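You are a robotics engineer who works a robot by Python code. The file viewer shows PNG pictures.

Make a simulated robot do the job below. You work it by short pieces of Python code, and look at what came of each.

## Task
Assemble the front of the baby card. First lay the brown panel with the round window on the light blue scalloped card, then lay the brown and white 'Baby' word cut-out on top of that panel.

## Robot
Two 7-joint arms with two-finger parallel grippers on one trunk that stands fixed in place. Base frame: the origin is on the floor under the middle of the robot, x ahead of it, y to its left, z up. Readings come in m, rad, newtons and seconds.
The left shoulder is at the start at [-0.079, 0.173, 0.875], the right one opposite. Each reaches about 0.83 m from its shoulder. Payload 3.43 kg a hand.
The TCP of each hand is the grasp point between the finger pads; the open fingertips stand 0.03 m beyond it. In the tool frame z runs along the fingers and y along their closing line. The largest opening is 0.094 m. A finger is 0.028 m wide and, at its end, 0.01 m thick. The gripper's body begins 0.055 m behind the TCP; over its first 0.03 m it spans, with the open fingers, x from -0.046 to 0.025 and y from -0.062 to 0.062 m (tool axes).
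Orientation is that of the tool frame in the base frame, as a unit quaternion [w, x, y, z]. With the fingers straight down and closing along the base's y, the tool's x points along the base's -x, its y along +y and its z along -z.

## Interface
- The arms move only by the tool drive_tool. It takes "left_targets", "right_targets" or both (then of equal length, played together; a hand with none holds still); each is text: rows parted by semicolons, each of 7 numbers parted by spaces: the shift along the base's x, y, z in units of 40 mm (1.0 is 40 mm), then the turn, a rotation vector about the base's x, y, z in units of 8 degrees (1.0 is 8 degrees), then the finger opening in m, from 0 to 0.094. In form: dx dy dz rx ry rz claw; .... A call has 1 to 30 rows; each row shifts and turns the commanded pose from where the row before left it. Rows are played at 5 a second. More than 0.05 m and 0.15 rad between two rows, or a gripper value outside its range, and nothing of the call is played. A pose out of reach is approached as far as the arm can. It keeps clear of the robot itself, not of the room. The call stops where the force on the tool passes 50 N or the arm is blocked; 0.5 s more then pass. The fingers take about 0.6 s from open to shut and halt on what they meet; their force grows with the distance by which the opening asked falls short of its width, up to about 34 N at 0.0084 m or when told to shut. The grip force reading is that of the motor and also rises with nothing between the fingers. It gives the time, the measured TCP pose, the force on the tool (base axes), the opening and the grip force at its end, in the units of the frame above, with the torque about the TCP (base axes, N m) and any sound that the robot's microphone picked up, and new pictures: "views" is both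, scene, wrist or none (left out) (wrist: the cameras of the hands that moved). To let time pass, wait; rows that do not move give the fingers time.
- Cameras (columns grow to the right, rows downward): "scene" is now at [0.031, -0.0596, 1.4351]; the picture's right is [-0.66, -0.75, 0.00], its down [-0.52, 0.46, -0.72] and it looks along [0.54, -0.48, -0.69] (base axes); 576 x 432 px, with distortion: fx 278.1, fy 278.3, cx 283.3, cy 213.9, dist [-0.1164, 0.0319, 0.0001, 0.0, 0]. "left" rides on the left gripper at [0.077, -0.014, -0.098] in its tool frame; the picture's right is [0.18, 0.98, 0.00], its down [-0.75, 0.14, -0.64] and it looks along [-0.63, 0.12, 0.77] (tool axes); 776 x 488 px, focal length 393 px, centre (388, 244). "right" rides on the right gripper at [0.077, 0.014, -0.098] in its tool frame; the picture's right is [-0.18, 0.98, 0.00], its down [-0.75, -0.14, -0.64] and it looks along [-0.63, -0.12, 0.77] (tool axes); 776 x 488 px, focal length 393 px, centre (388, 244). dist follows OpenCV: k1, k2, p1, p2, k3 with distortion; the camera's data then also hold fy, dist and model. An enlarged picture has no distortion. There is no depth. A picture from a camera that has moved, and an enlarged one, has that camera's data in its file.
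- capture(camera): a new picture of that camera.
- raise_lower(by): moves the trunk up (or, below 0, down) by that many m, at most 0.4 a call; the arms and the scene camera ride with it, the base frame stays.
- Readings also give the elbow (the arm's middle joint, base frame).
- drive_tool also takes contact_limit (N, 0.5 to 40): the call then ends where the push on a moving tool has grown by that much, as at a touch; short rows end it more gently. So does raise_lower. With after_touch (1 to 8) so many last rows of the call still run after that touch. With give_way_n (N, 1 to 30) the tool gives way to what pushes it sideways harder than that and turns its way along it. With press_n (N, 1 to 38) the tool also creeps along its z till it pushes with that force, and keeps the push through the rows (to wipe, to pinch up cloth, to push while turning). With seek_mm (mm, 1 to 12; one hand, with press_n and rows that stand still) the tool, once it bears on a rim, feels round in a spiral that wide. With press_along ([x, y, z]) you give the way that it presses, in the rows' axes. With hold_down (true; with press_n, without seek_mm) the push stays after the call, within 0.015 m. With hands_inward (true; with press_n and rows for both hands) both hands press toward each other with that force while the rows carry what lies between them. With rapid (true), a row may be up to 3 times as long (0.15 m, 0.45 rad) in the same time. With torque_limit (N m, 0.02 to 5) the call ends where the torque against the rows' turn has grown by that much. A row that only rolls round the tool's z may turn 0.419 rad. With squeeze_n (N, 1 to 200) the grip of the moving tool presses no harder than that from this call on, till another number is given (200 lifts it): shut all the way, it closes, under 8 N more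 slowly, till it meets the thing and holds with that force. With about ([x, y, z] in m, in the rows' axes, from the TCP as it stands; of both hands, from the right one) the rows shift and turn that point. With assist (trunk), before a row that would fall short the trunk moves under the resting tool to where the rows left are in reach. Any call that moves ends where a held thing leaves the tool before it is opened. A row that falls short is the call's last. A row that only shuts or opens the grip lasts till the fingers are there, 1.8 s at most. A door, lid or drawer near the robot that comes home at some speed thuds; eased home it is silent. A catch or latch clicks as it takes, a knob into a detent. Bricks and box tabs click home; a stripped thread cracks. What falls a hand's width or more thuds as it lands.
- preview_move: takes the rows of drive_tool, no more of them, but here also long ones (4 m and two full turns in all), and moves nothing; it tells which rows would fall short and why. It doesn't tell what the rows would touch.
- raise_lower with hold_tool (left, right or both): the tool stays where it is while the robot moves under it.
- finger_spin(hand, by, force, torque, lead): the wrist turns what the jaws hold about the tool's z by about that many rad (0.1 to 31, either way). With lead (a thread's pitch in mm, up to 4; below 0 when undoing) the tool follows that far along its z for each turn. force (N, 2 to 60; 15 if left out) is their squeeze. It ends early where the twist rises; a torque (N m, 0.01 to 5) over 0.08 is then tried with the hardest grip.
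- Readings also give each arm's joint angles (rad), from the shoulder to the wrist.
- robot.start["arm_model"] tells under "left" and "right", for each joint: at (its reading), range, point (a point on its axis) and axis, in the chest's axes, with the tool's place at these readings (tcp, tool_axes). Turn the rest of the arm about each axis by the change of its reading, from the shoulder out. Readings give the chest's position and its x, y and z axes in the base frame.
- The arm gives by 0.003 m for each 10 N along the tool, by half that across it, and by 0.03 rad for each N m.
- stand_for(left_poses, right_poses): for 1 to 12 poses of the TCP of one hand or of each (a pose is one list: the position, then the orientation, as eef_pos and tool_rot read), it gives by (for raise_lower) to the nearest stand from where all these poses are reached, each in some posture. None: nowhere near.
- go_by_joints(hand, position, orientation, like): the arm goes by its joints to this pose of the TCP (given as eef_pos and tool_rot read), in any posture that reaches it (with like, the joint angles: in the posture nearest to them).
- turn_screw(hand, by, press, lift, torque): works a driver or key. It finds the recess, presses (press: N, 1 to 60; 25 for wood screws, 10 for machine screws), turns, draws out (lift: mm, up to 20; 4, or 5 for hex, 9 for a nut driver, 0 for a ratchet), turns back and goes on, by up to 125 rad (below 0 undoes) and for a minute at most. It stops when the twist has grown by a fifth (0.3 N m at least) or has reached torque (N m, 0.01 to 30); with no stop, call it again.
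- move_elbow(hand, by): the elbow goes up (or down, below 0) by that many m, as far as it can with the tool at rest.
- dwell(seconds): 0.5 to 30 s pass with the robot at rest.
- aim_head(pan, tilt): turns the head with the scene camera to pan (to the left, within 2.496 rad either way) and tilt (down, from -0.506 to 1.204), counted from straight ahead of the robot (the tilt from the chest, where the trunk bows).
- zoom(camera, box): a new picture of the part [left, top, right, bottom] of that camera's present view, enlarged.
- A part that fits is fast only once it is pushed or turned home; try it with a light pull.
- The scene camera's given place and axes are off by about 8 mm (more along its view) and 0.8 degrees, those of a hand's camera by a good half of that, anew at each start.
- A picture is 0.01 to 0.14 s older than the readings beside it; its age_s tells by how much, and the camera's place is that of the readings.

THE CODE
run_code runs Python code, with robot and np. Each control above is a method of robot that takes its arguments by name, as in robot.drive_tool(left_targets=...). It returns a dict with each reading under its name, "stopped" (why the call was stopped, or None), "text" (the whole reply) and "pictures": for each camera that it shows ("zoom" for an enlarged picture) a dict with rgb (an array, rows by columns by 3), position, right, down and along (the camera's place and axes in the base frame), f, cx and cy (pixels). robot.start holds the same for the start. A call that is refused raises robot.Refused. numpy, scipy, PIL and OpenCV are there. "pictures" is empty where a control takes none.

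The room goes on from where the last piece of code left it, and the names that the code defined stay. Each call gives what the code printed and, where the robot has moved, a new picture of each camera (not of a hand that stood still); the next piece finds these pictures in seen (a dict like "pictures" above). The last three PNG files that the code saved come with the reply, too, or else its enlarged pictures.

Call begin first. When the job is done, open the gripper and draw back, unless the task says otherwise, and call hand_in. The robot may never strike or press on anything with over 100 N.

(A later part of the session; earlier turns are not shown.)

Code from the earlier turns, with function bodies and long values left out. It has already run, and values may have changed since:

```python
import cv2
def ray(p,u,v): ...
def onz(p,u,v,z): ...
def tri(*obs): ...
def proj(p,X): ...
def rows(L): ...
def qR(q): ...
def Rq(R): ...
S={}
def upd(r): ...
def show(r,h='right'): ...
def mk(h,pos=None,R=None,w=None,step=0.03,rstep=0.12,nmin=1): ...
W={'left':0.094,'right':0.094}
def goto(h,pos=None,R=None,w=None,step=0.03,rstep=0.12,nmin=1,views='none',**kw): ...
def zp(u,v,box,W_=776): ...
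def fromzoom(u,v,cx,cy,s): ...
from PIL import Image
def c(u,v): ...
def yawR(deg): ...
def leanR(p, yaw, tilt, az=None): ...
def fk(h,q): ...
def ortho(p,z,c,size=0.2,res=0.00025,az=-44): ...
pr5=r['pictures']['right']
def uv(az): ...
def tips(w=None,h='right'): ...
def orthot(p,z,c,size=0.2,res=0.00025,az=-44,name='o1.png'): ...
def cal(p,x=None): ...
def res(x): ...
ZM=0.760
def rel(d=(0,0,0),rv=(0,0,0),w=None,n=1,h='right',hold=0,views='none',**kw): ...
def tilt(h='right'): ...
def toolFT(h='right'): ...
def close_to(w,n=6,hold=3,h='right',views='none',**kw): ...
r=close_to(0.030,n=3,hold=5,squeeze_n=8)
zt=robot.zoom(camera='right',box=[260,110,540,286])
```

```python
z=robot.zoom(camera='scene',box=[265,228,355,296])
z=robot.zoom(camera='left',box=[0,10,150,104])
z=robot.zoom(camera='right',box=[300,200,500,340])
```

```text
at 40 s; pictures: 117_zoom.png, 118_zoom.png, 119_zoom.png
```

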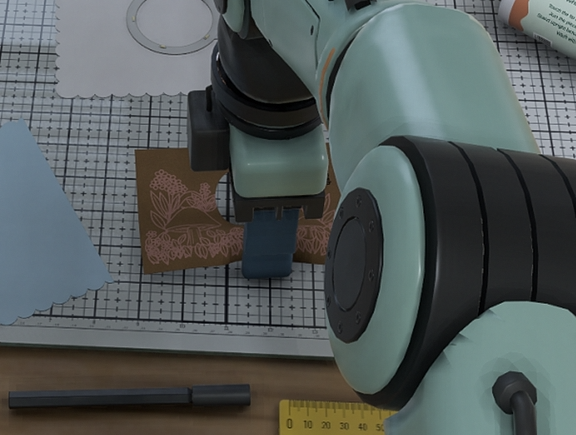

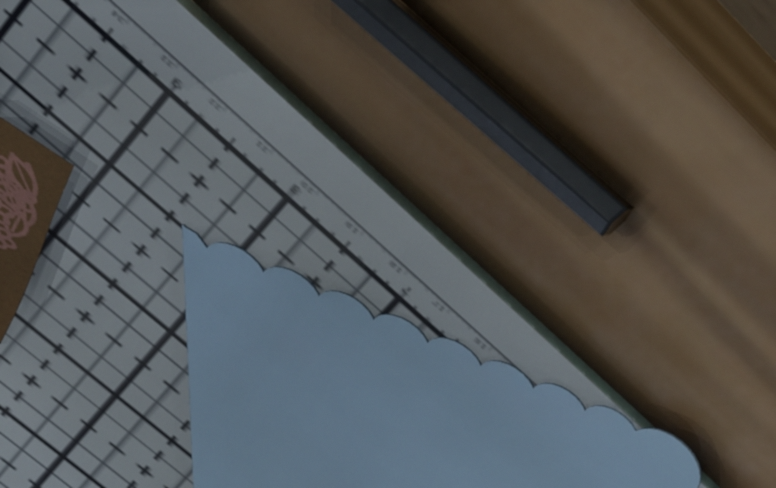

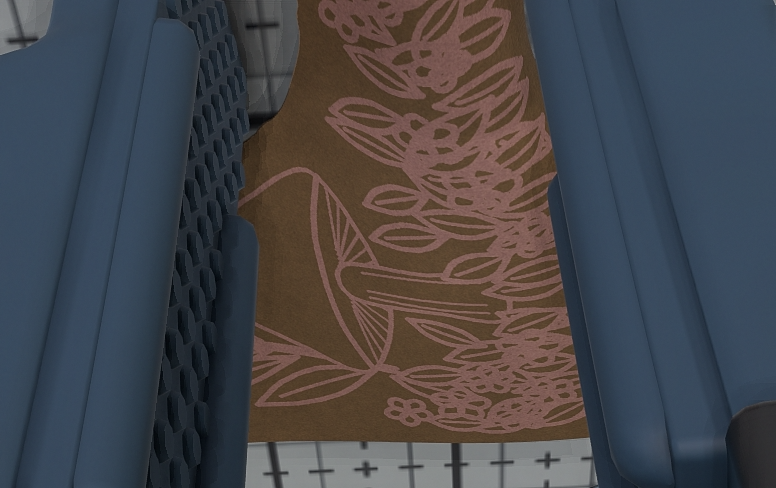

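```python
r=rel((0,0,0.007),n=7,hold=3); print(tilt(),toolFT())
zt=robot.zoom(camera='right',box=[260,110,540,286])
z=robot.zoom(camera='scene',box=[265,228,355,296])
```

```text
stopped None t 41.7 pos [0.4387, -0.5391, 0.7901] rot [0.0, -0.433, 0.901, 0.001] F [0.6, -0.3, 0.7] T [-0.03, 0.01, 0.04] w 0.0307 g 2.0
xz -0.0009 yz 0.0018 ('F', array([-0.14, -0.65, -0.7 ]), 'T', array([ 0.011,  0.03 , -0.04 ]))
at 42 s; pictures: scene, right, 121_zoom.png, 122_zoom.png
```

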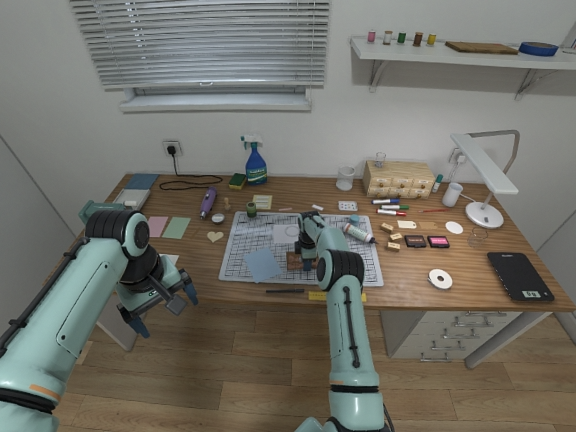

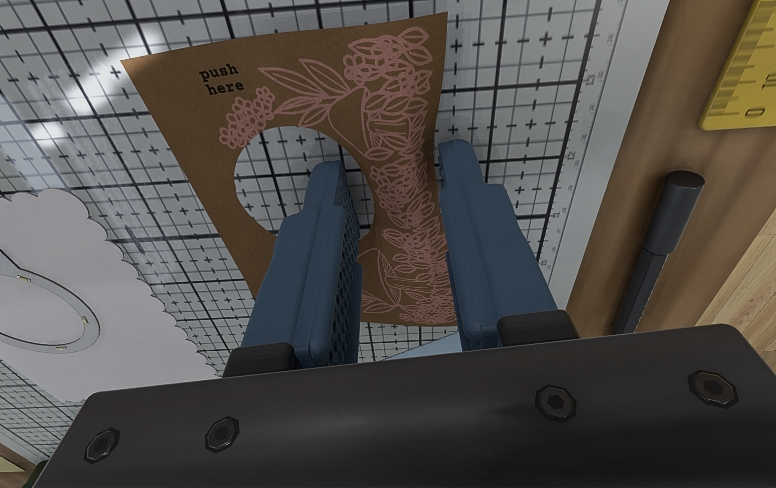

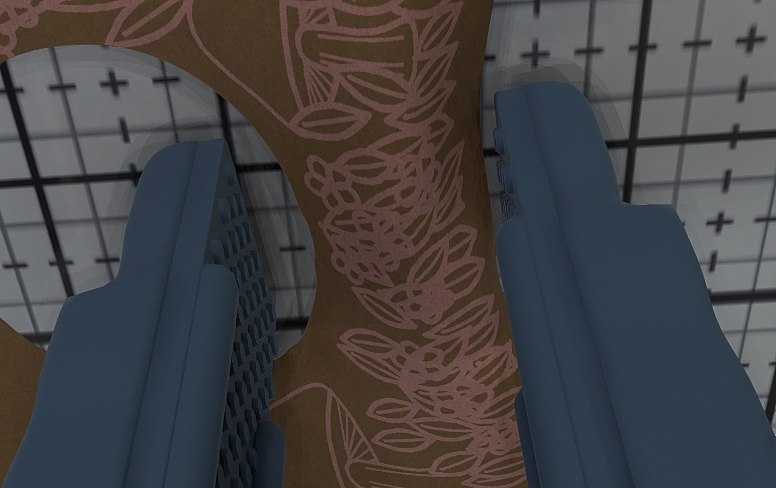

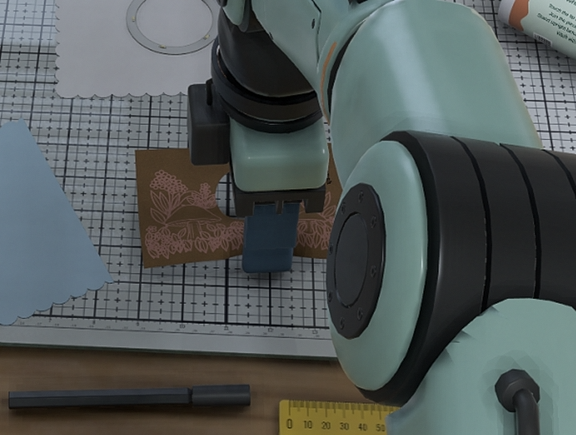

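```python
r=rel((0,0,0.02),n=10,hold=2,views='wrist'); pa=r['pictures']['right']; Image.fromarray(pa['rgb']).save('a.png')
z=robot.zoom(camera='scene',box=[265,228,355,296]);Image.fromarray(z['pictures']['zoom']['rgb']).save('b.png')
```

```text
stopped None t 44.2 pos [0.4412, -0.5403, 0.811] rot [0.0, -0.433, 0.901, 0.001] F [-0.4, 0.0, 0.5] T [0.03, 0.01, 0.01] w 0.0306 g 2.3
at 44 s; pictures: scene, right, a.png, b.png
```

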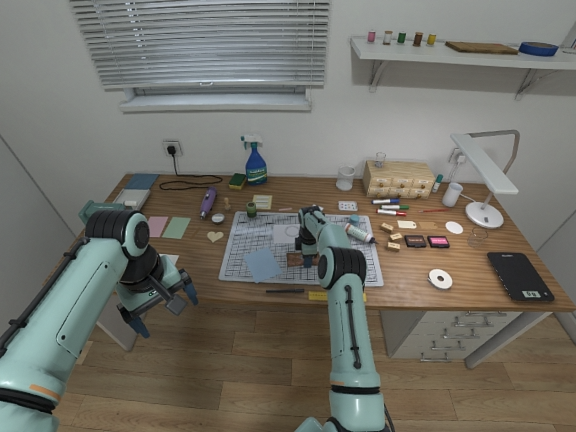

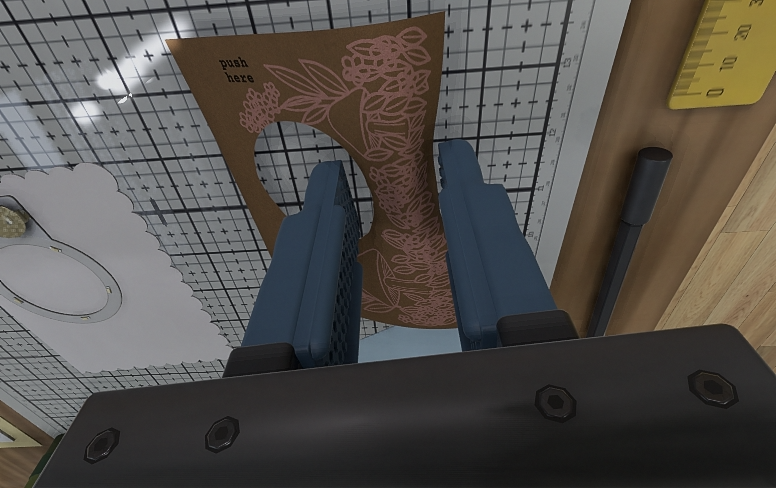

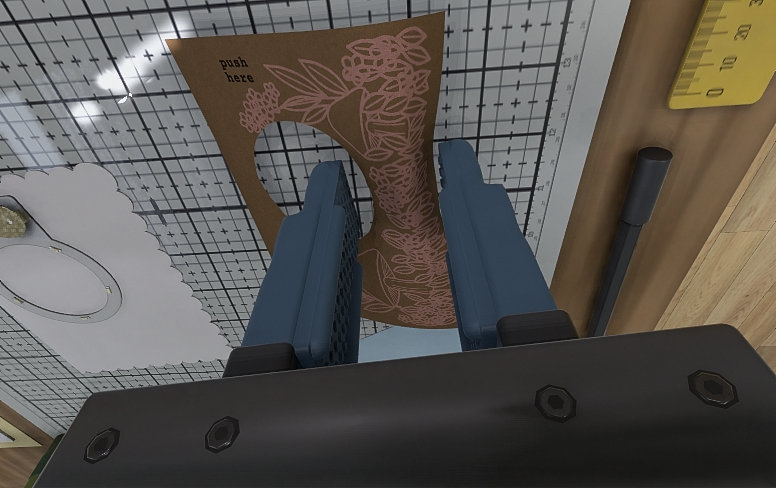

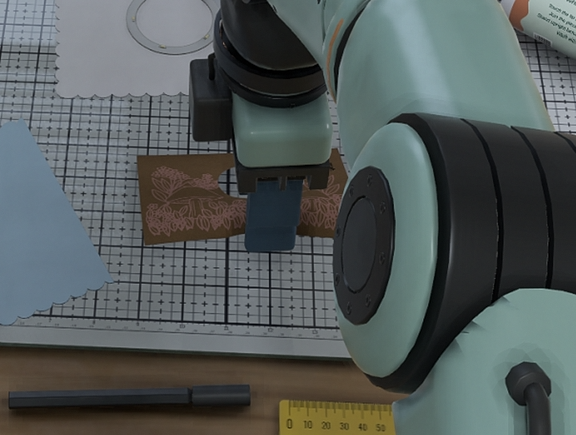

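```python
r=rel((0,0,0.018),n=6,hold=2,views='wrist'); pa=r['pictures']['right']; Image.fromarray(pa['rgb']).save('a.png')
r=rel((0,0,0.010),n=4,hold=2)
z=robot.zoom(camera='scene',box=[265,228,355,296]);Image.fromarray(z['pictures']['zoom']['rgb']).save('b.png')
```

```text
stopped None t 45.9 pos [0.4403, -0.5392, 0.8291] rot [0.0, -0.433, 0.901, 0.001] F [0.1, -0.4, -0.6] T [0.01, 0.02, -0.03] w 0.0306 g 1.9
stopped None t 47.2 pos [0.4408, -0.5408, 0.8406] rot [0.0, -0.433, 0.901, 0.001] F [0.2, -0.9, -0.1] T [0.0, 0.01, -0.01] w 0.0306 g 1.7
at 47 s; pictures: scene, right, a.png, b.png
```

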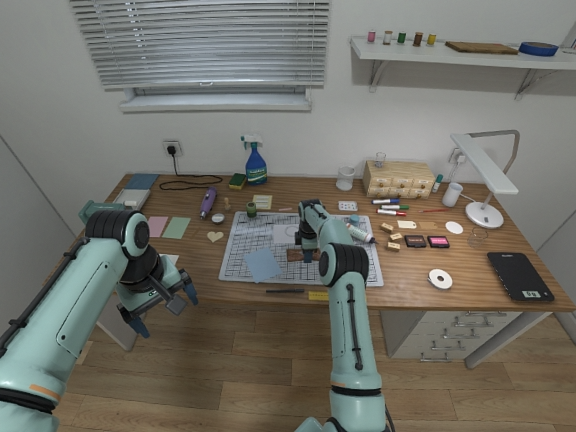

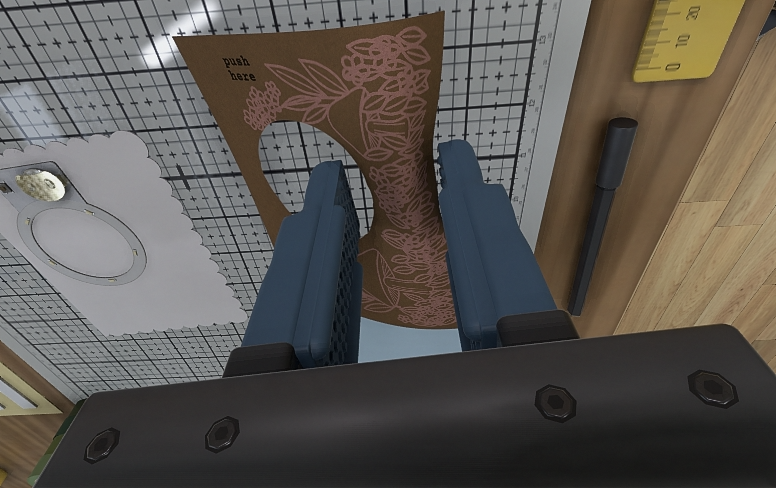

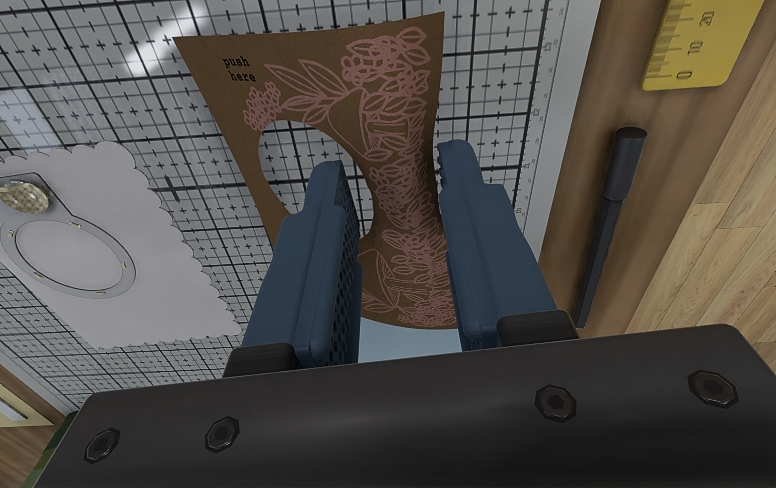

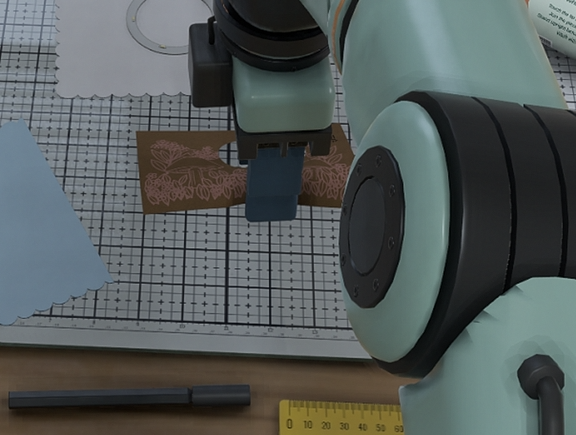

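```python
im,f5=ortho(cal(pr5),ZM,[0.555,-0.42],az=-17); Image.fromarray(im).save('o1.png')
hsv=cv2.cvtColor(im,cv2.COLOR_RGB2HSV); m=((im[...,2].astype(int)-im[...,0]>18)&(im[...,2]>95)).astype(np.uint8)
m=cv2.morphologyEx(m,cv2.MORPH_OPEN,np.ones((5,5)))
n_,lab,st,cen=cv2.connectedComponentsWithStats(m); k=lab[400,400]
rect=cv2.minAreaRect(np.argwhere(lab==k)[:,::-1].astype(np.float32)); print(rect)
cardc=f5(*rect[0]); print(cardc)
pl=cardc+0.01075*uv(163)-0.02875*uv(-107); print(pl)
print(robot.preview_move(right_targets=rows(mk('right',[pl[0],pl[1],0.84],yawR(-17),0.03,step=0.01,rstep=0.05)))['text'])
```

```text
((405.6929016113281, 380.08782958984375), (560.576904296875, 435.481201171875), 89.4996109008789)
[ 0.5593 -0.4228  0.76  ]
[ 0.5575 -0.3922  0.76  ]
every row is in reach
at 47 s; pictures: scene, o1.png
```

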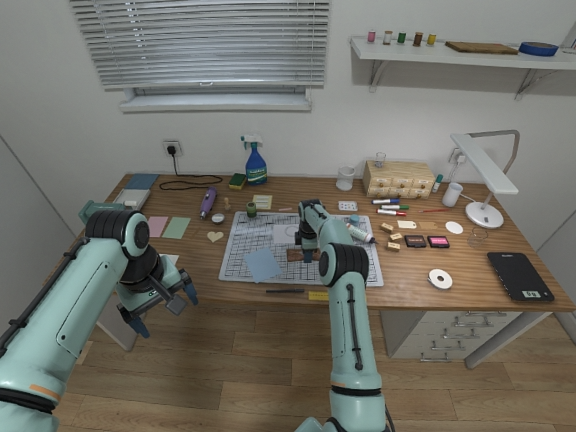

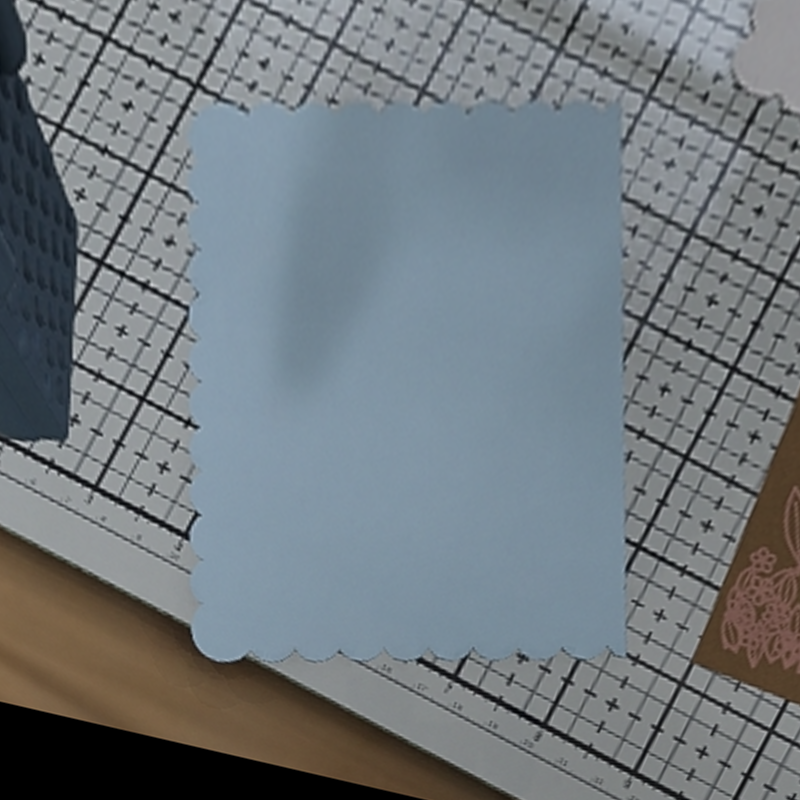

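```python
r=goto('right',[pl[0],pl[1],0.84],yawR(-16.5),step=0.008,rstep=0.05,views='wrist'); print(r['text'])
f=orthot(cal(r['pictures']['right']),ZM,cardc,az=-16.6)
```

```text
stopped None t 52.6 pos [0.5569, -0.3924, 0.8389] rot [0.001, 0.148, 0.989, 0.0] F [-0.1, -1.4, 0.5] T [0.02, -0.01, 0.01] w 0.0303 g 2.2
time_s: 52.6
left_eef_pos: [0.3587, -0.0594, 1.1492]
left_tool_rot: [0.0, 0.0, 1.0, 0.001]
left_contact_force: [0.6, 0.1, -0.1]
left_torque: [0.0, 0.02, -0.02]
left_gripper_width: 0.0943
left_grasp_force: 0.0
left_joint angles: [-0.77, 0.522, -0.035, 1.278, -0.295, 1.524, 0.766]
left_elbow: [0.1368, 0.1384, 1.3338]
right_eef_pos: [0.5569, -0.3924, 0.8389]
right_tool_rot: [0.001, 0.148, 0.989, 0.0]
right_contact_force: [-0.1, -1.4, 0.5]
right_torque: [0.02, -0.01, 0.01]
right_gripper_width: 0.0303
right_grasp_force: 2.2
right_joint angles: [0.293, 1.232, -0.161, 0.344, -0.152, 1.374, -0.037]
right_elbow: [0.2766, -0.2882, 1.067]
right joints allow a turn about the tool's z of: [3.142, -2.967]
trunk travel left (down, up): [-0.328, 0.007]
chest position: [-0.0567, 0.0004, 1.0583]
chest axes: [[0.9967, 0.0, -0.0806], [0.0, 1.0, 0.0], [0.0806, 0.0, 0.9967]]
head pan, tilt: [-0.726, 0.764]
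at 53 s; pictures: scene, right, o1.png
```

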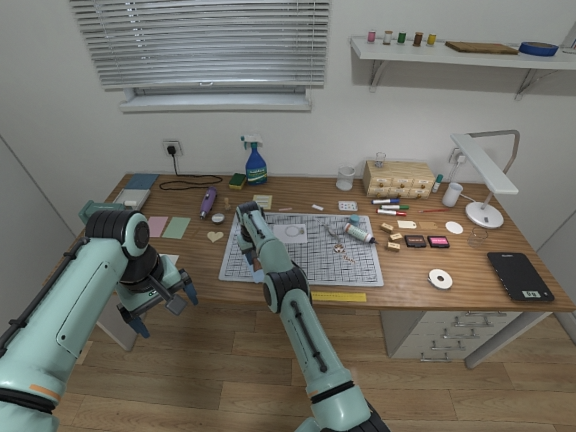

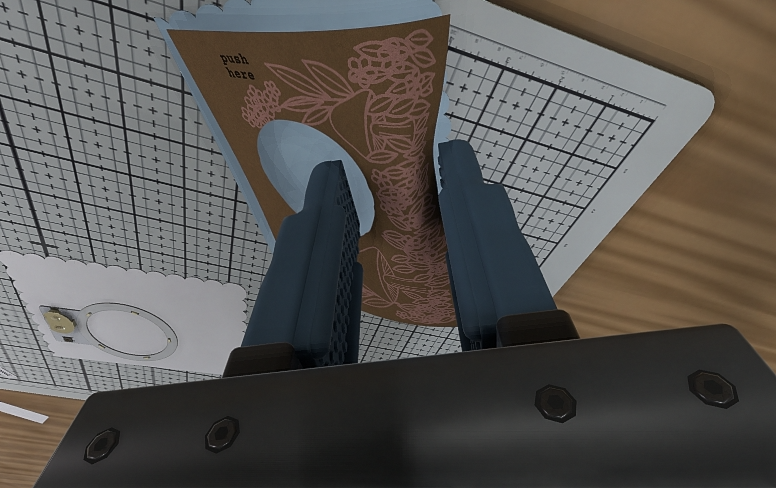

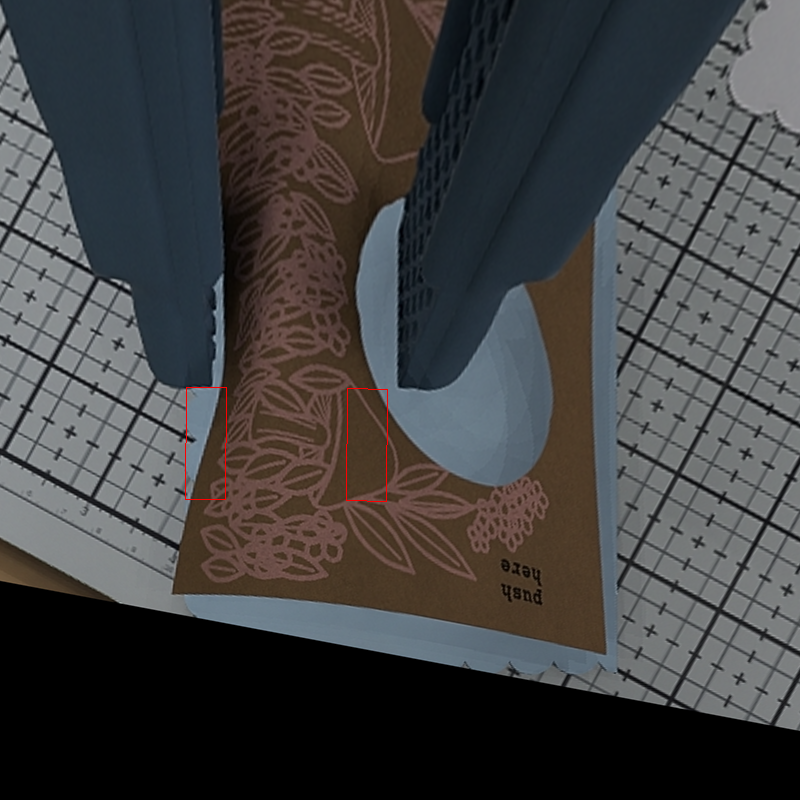

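```python
pc=cal(r['pictures']['right']); Rt=qR(S['right_tool_rot']); pt=np.array(S['right_eef_pos'])
for zt_,px in ((0.7857,(96,76)),(0.7852,(109,66)),(0.7901,(121,60)),(0.811,(165,40)),(0.816,(173,37)),(0.816,(166,29))):
    X=onz(pc,*px,pt[2]-(zt_-ZM)); print(zt_,Rt.inv().apply(X-pt))
```

```text
0.7857 [ 0.0502 -0.0783  0.0256]
0.7852 [ 0.0521 -0.0726  0.0251]
0.7901 [ 0.0522 -0.0717  0.03  ]
0.811 [ 0.0521 -0.0676  0.0509]
0.816 [ 0.0519 -0.0672  0.0559]
0.816 [ 0.0545 -0.0682  0.0559]
at 53 s; pictures: none, as the robot has not moved
```

```python
r=rel(np.array([0,0,-0.021])+0.003*uv(-106.6),n=7,hold=2)
r=rel(np.array([0,0,-0.022])-0.003*uv(-106.6),n=11,hold=3,views='wrist')
f=orthot(cal(r['pictures']['right']),ZM,cardc,az=-16.6)
```

```text
stopped None t 54.7 pos [0.556, -0.3949, 0.8181] rot [0.001, 0.148, 0.989, 0.001] F [-0.3, 0.7, -0.2] T [-0.02, -0.01, -0.01] w 0.0303 g 2.1
stopped None t 57.7 pos [0.5561, -0.3918, 0.797] rot [0.001, 0.148, 0.989, 0.0] F [0.1, -0.2, 0.7] T [-0.01, -0.01, 0.03] w 0.0307 g 2.7
at 58 s; pictures: scene, right, o1.png
```

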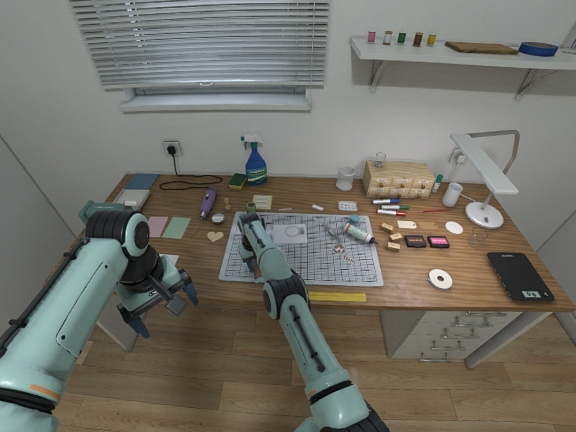

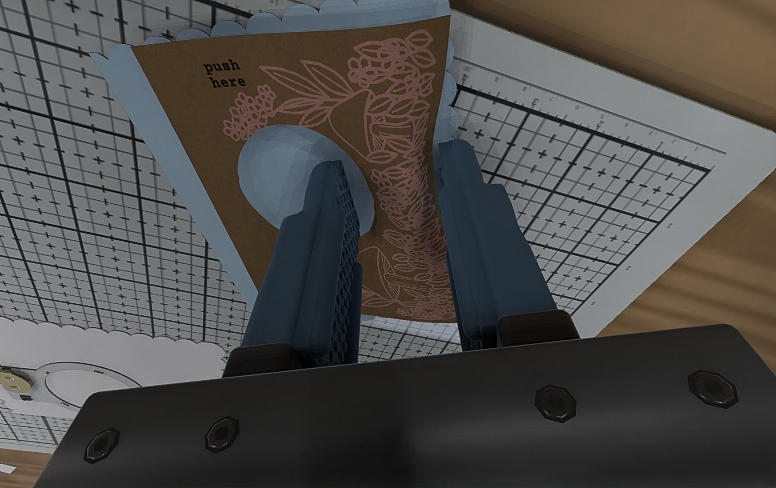

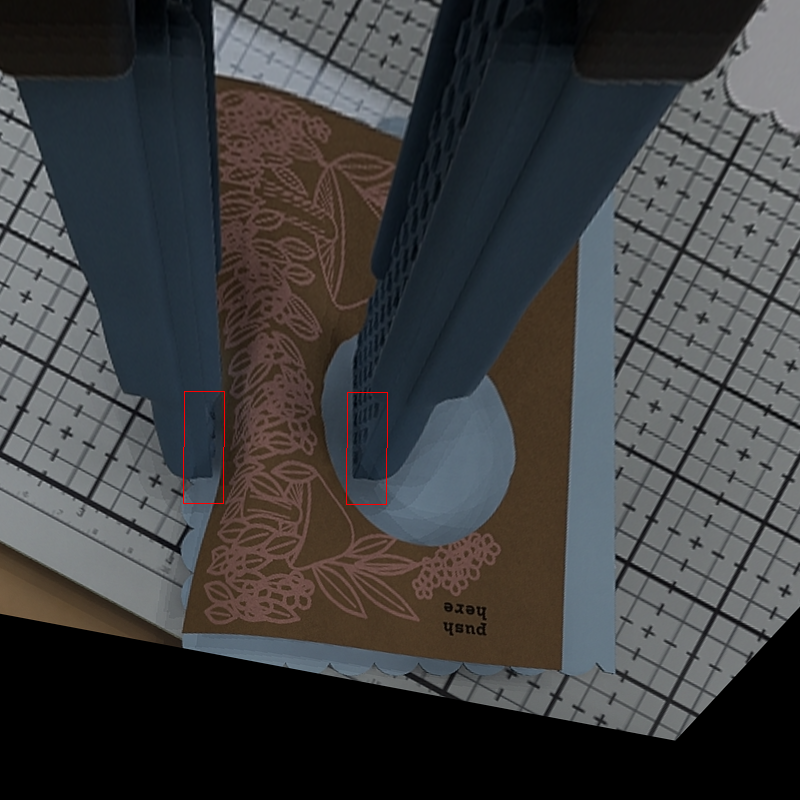

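```python
r=rel(0.002*uv(-16.6),rv=(0,0,2.2),n=4,hold=2)
r=rel((0,0,-0.0075),n=8,hold=3,views='wrist')
f=orthot(cal(r['pictures']['right']),ZM,cardc,az=-16.6)
```

```text
stopped None t 59.3 pos [0.5569, -0.3901, 0.7976] rot [0.002, 0.13, 0.992, 0.0] F [0.0, -0.2, 0.9] T [-0.02, 0.01, 0.0] w 0.0307 g 1.6
stopped None t 61.6 pos [0.5579, -0.3915, 0.789] rot [0.003, 0.13, 0.992, 0.0] F [0.2, 0.7, 2.0] T [-0.02, 0.0, -0.02] w 0.0308 g 2.3
at 62 s; pictures: scene, right, o1.png
```

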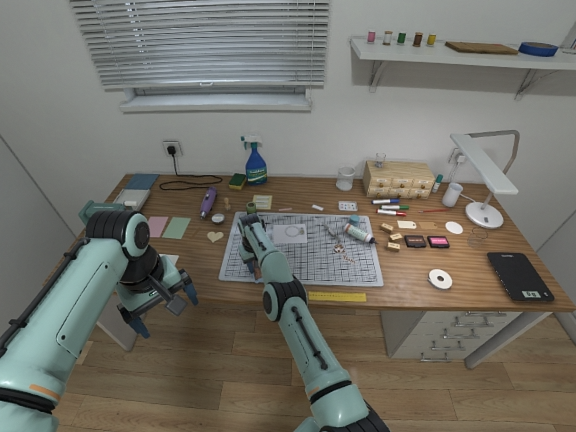

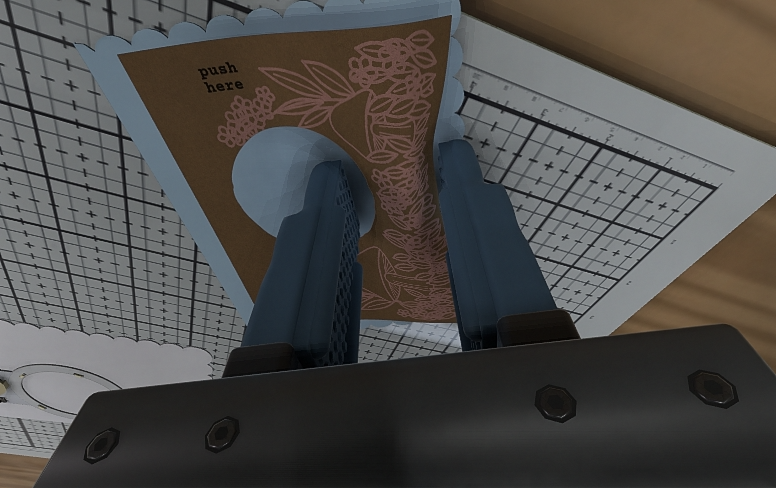

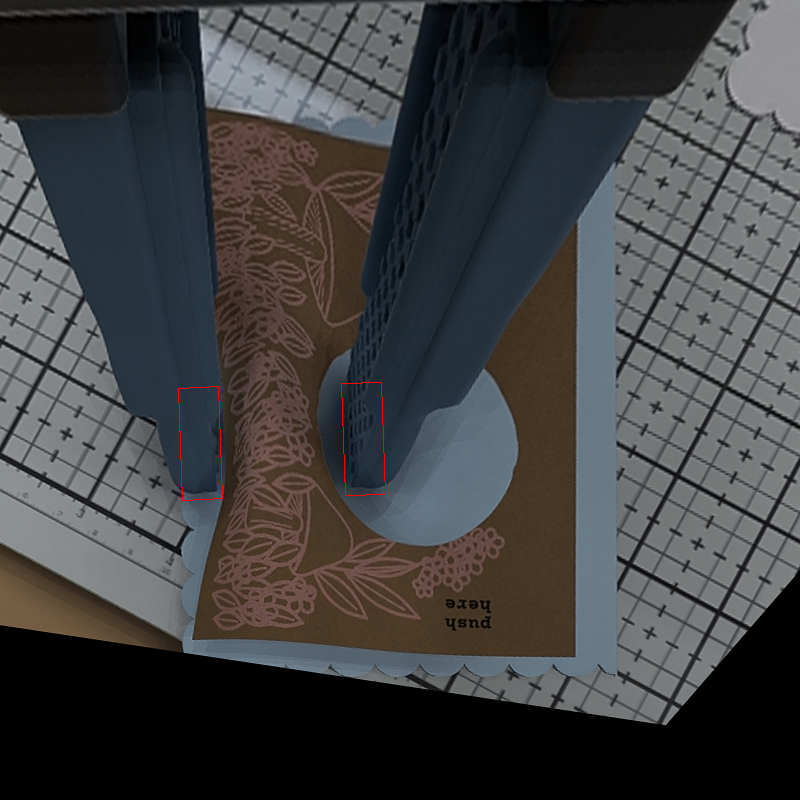

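```python
r=rel(0.0025*uv(-16.6)+np.array([0,0,-0.0005]),n=3,hold=3)
r=close_to(0.040,n=3,hold=3,views='wrist')
f=orthot(cal(r['pictures']['right']),ZM,cardc,az=-16.6,name='o2.png')
r=close_to(0.050,n=3,hold=3,views='wrist')
f=orthot(cal(r['pictures']['right']),ZM,cardc,az=-16.6)
```

```text
stopped None t 62.8 pos [0.5578, -0.391, 0.7887] rot [0.002, 0.13, 0.992, 0.0] F [-0.7, 0.0, -0.3] T [-0.02, 0.0, 0.0] w 0.0308 g 2.5
stopped None t 64.2 pos [0.5573, -0.3914, 0.7887] rot [0.001, 0.129, 0.992, 0.0] F [-1.3, 0.2, 0.2] T [0.0, -0.03, -0.01] w 0.0397 g 0.1
stopped None t 65.6 pos [0.5573, -0.3914, 0.7887] rot [0.001, 0.129, 0.992, 0.0] F [0.1, 0.6, 0.6] T [-0.03, 0.0, -0.04] w 0.0497 g 0.1
at 66 s; pictures: scene, right, o2.png, o1.png
```

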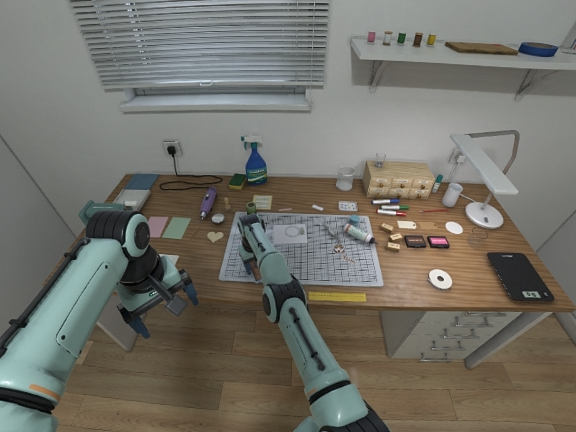

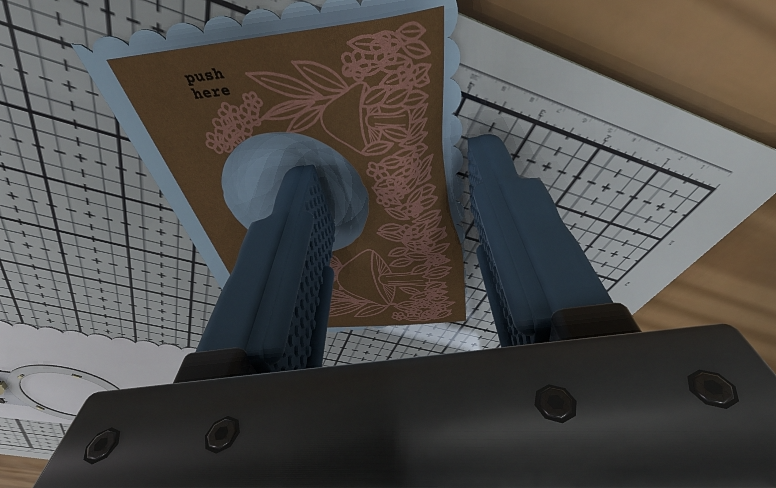

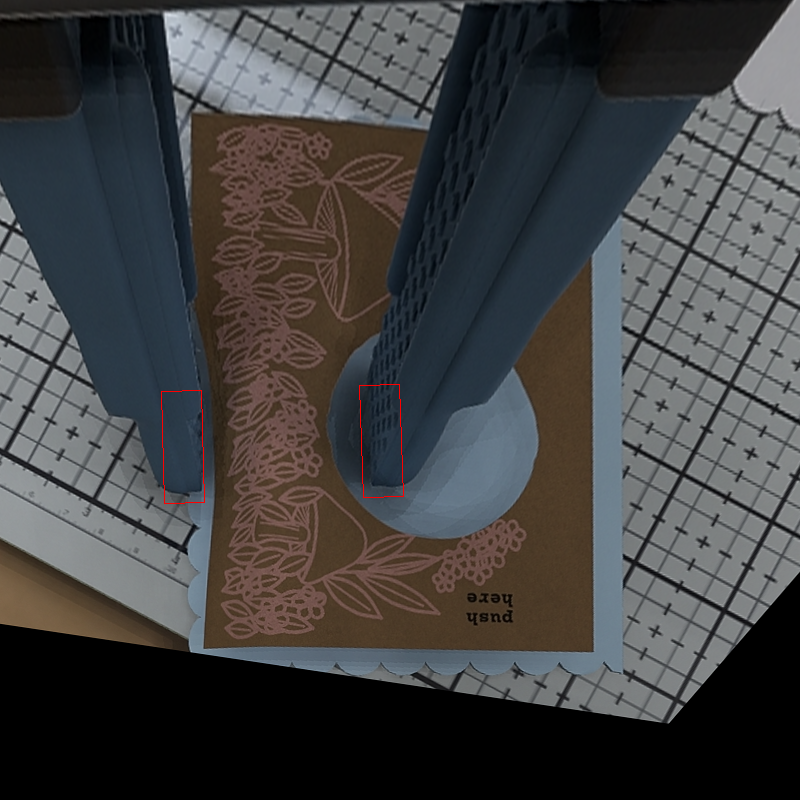

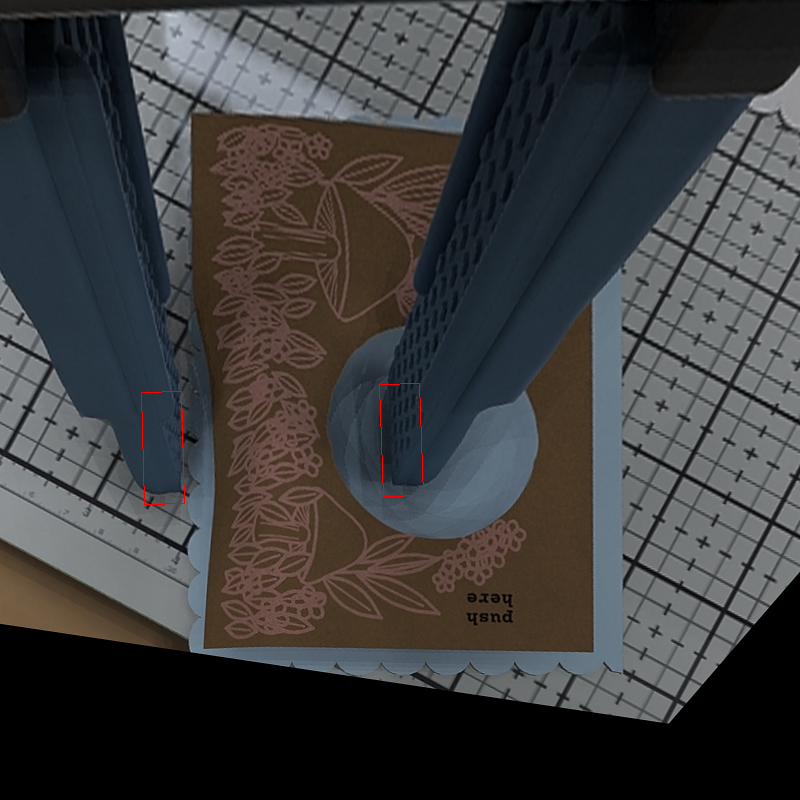

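```python
r=rel((0,0,0.03),n=6)
r=goto('right',[0.50,-0.41,0.86],yawR(-16.6),w=0.094,views='wrist'); pq1=cal(r['pictures']['right'])
zq1=cal(robot.zoom(camera='right',box=[220,40,560,290])['pictures']['zoom'])
Image.fromarray(zq1['rgb']).save('a.png')
im,f=ortho(zq1,ZM,cardc,az=-16.6); Image.fromarray(im).save('o1.png')
z=robot.zoom(camera='left',box=[10,30,170,200]);Image.fromarray(z['pictures']['zoom']['rgb']).save('b.png')
```

```text
stopped None t 67.4 pos [0.5582, -0.3891, 0.8205] rot [0.002, 0.129, 0.992, 0.0] F [0.2, 0.1, -0.5] T [-0.01, 0.01, 0.03] w 0.0497 g 0.1
stopped None t 68.7 pos [0.4977, -0.41, 0.858] rot [0.003, 0.143, 0.99, 0.0] F [0.9, 1.0, -0.2] T [-0.01, 0.01, 0.01] w 0.094 g 0.0
at 69 s; pictures: scene, right, a.png, o1.png, b.png
```

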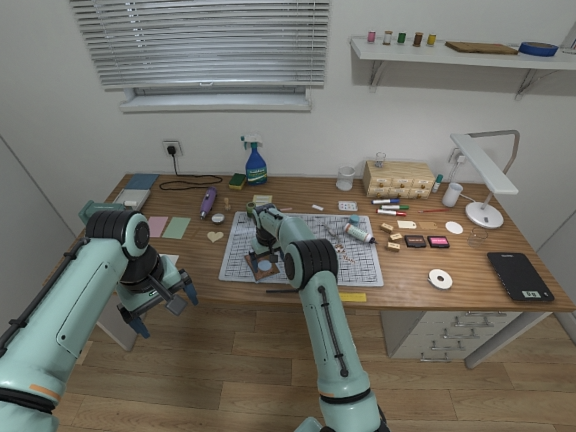

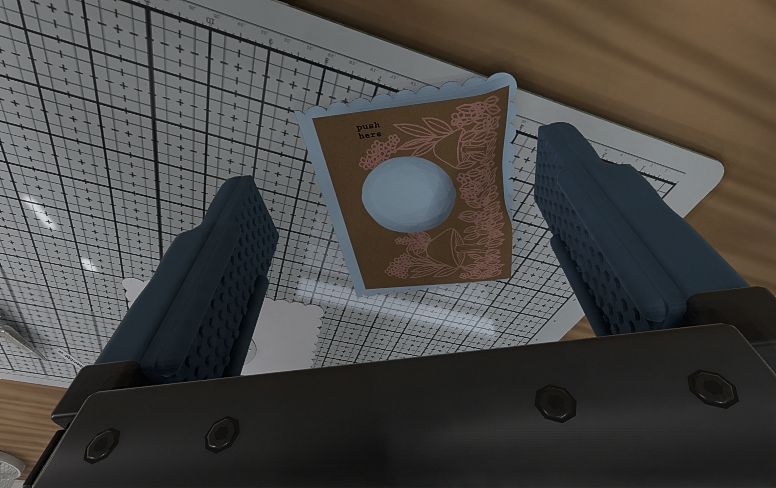

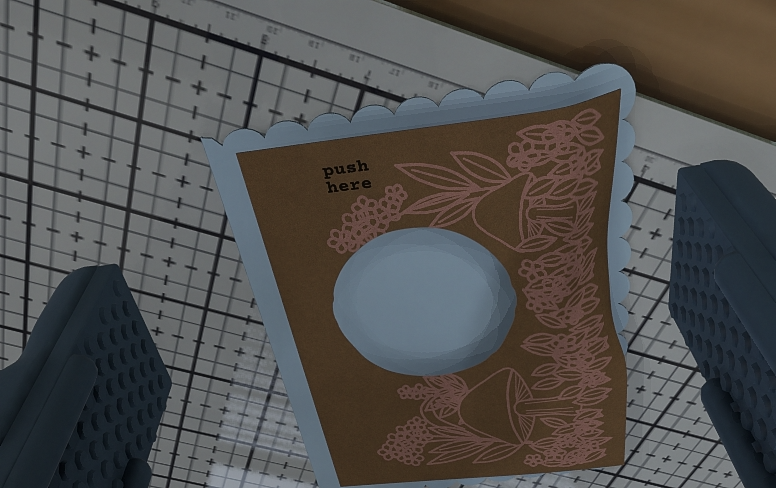

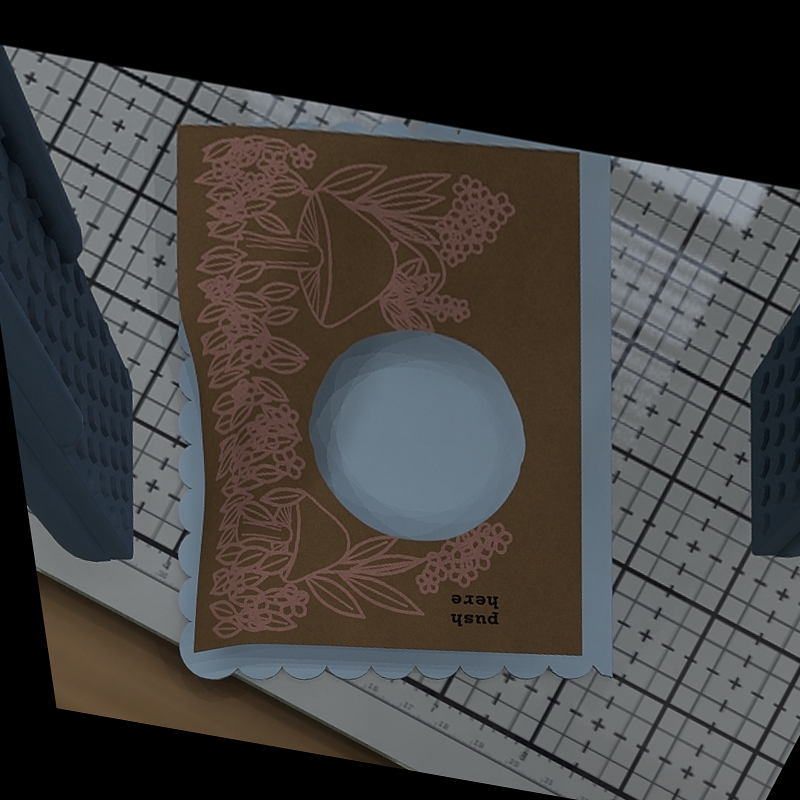

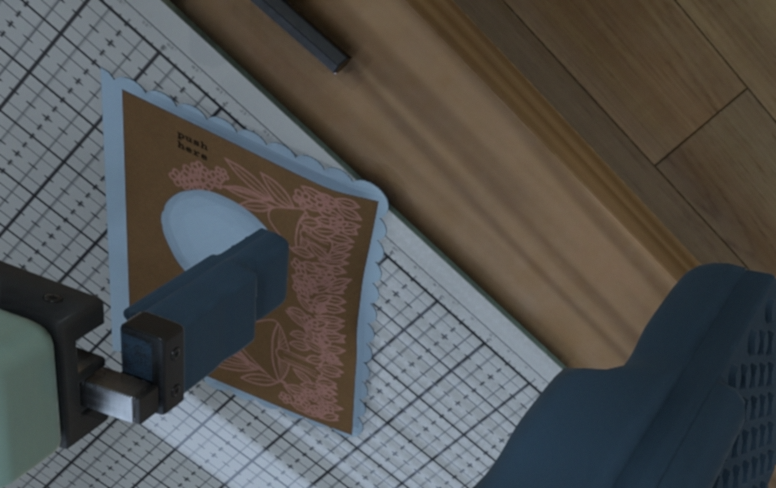

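```python
r=goto('right',[0.535,-0.39,0.86],yawR(-75),w=0.094,views='wrist'); pq2=cal(r['pictures']['right'])
print(proj(pq2,cardc))
```

```text
stopped None t 71.0 pos [0.5356, -0.3903, 0.8619] rot [-0.002, 0.608, 0.794, 0.001] F [-0.9, 0.5, 0.0] T [-0.02, 0.0, 0.03] w 0.094 g 0.1
[430.9494 163.6352]
at 71 s; pictures: scene, right
```

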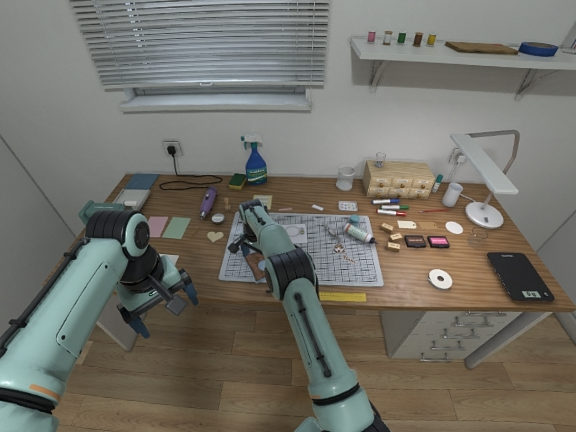

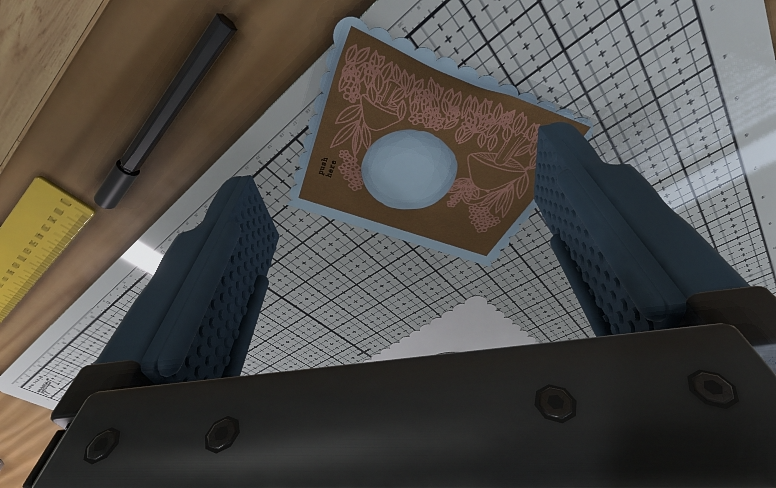

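```python
zq2=cal(robot.zoom(camera='right',box=[270,10,620,270])['pictures']['zoom'])
def sweep(pa,pb,c,az=-16.6,zs=np.arange(-0.004,0.0161,0.0005),name='h.png'):
    sc=[]
    for dz in zs:
        a=ortho(pa,ZM+dz,c,size=0.16,res=0.0004,az=az)[0].astype(np.float32); b=ortho(pb,ZM+dz,c,size=0.16,res=0.0004,az=az)[0].astype(np.float32)
        a=a.mean(2);b=b.mean(2); g=lambda x: cv2.GaussianBlur(x,(0,0),6)
        a=a-cv2.GaussianBlur(a,(0,0),3);b=b-cv2.GaussianBlur(b,(0,0),3)
        sc.append(g(a*b)/np.sqrt(g(a*a)*g(b*b)+1e-3))
    sc=np.array(sc); H=zs[sc.argmax(0)]; Q=sc.max(0)
    im=ortho(pa,ZM,c,size=0.16,res=0.0002,az=az)[0].copy()
    for v in range(20,400,18):
        for u in range(20,400,18):
            if Q[v,u]>0.6: cv2.putText(im,'%.1f'%(H[v,u]*1000),(2*u-12,2*v+4),cv2.FONT_HERSHEY_SIMPLEX,0.4,(255,255,0),1)
    Image.fromarray(im).save(name); return H,Q
H,Q=sweep(zq1,zq2,cardc)
Image.fromarray(zq2['rgb']).save('a.png')
```

```text
at 71 s; pictures: h.png, a.png
```

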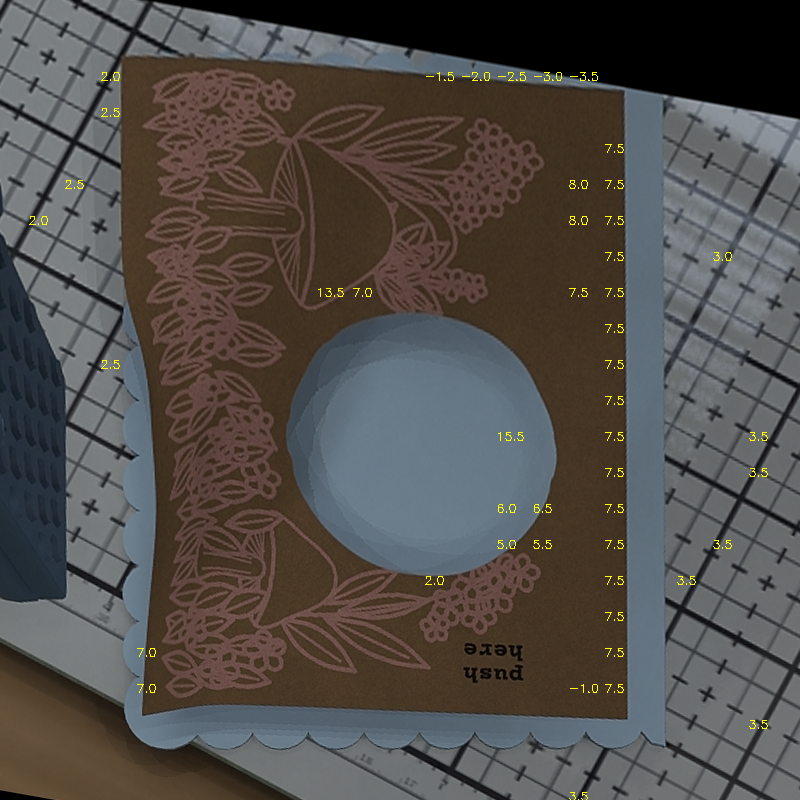

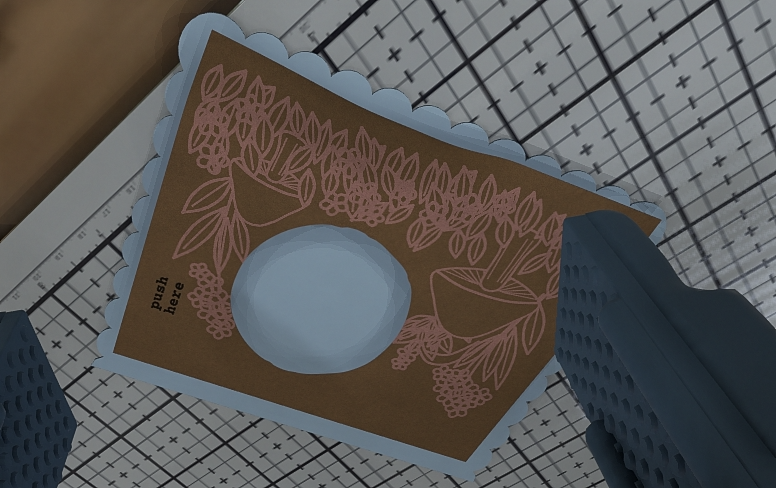

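```python
pairs=[((201,137),(94,365)),((236,153),(113,353)),((341,486),(466,462))]
d=np.array([onz(zq1,*a,ZM+0.001)-onz(zq2,*b,ZM+0.001) for a,b in pairs]); print(d)
zq2b=dict(zq2); zq2b['position']=zq2['position']+d.mean(0)
print(tri((zq1,622,88),(zq2b,212,29)),tri((zq1,623,466),(zq2b,660,219)))
H,Q=sweep(zq1,zq2b,cardc)
```

```text
[[-0.0015  0.0029  0.    ]
 [-0.0003  0.0034  0.    ]
 [-0.0011  0.0038  0.    ]]
(array([ 0.513 , -0.3551,  0.7618]), [np.float64(0.00014724093418405068), np.float64(0.00014724093418401566)]) (array([ 0.6328, -0.3887,  0.768 ]), [np.float64(0.00038853425299409996), np.float64(0.00038853425299406234)])
at 71 s; pictures: h.png
```

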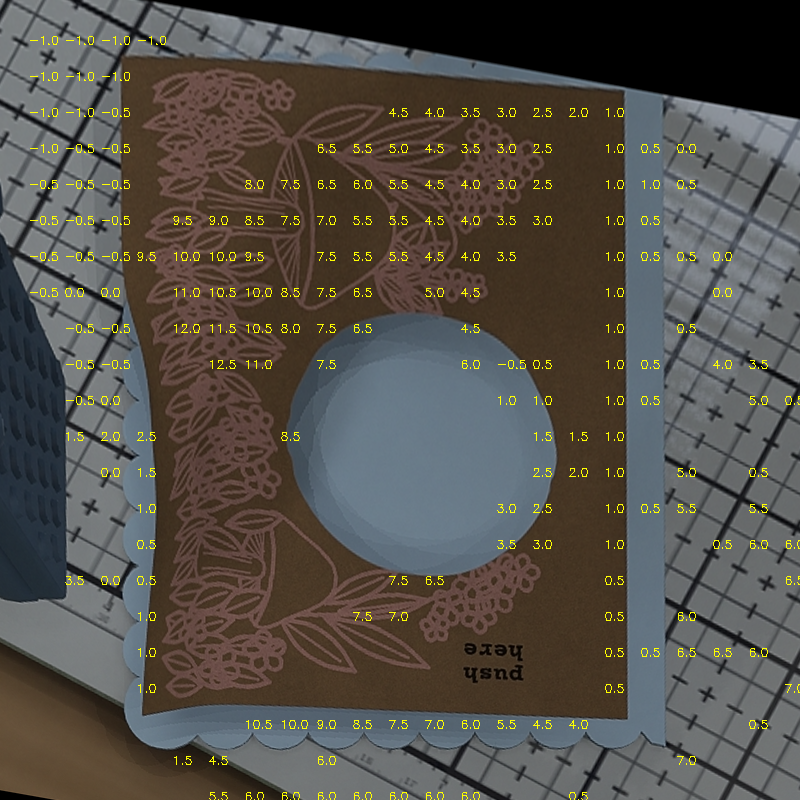

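```python
def cp(a,b,z): 
    p=cardc+a*uv(-16.6)+b*uv(73.4); p[2]=z; return p
r=goto('right',cp(-0.02,0.031,0.83),yawR(-16.6),w=0.0,squeeze_n=8)
r=goto('right',cp(-0.02,0.031,0.805),yawR(-16.6),w=0.0,step=0.01,views='wrist')
f=orthot(cal(r['pictures']['right']),ZM+0.012,cardc,az=-16.6,name='o2.png')
```

```text
stopped None t 73.9 pos [0.5489, -0.3892, 0.8309] rot [-0.001, 0.146, 0.989, -0.002] F [-0.1, 0.9, -0.1] T [-0.02, 0.02, -0.01] w 0.0522 g 0.1
stopped None t 75.5 pos [0.5495, -0.3856, 0.8038] rot [0.001, 0.146, 0.989, 0.003] F [0.6, 0.3, 0.0] T [0.01, 0.0, 0.01] w 0.0275 g 0.1
at 76 s; pictures: scene, right, o2.png
```

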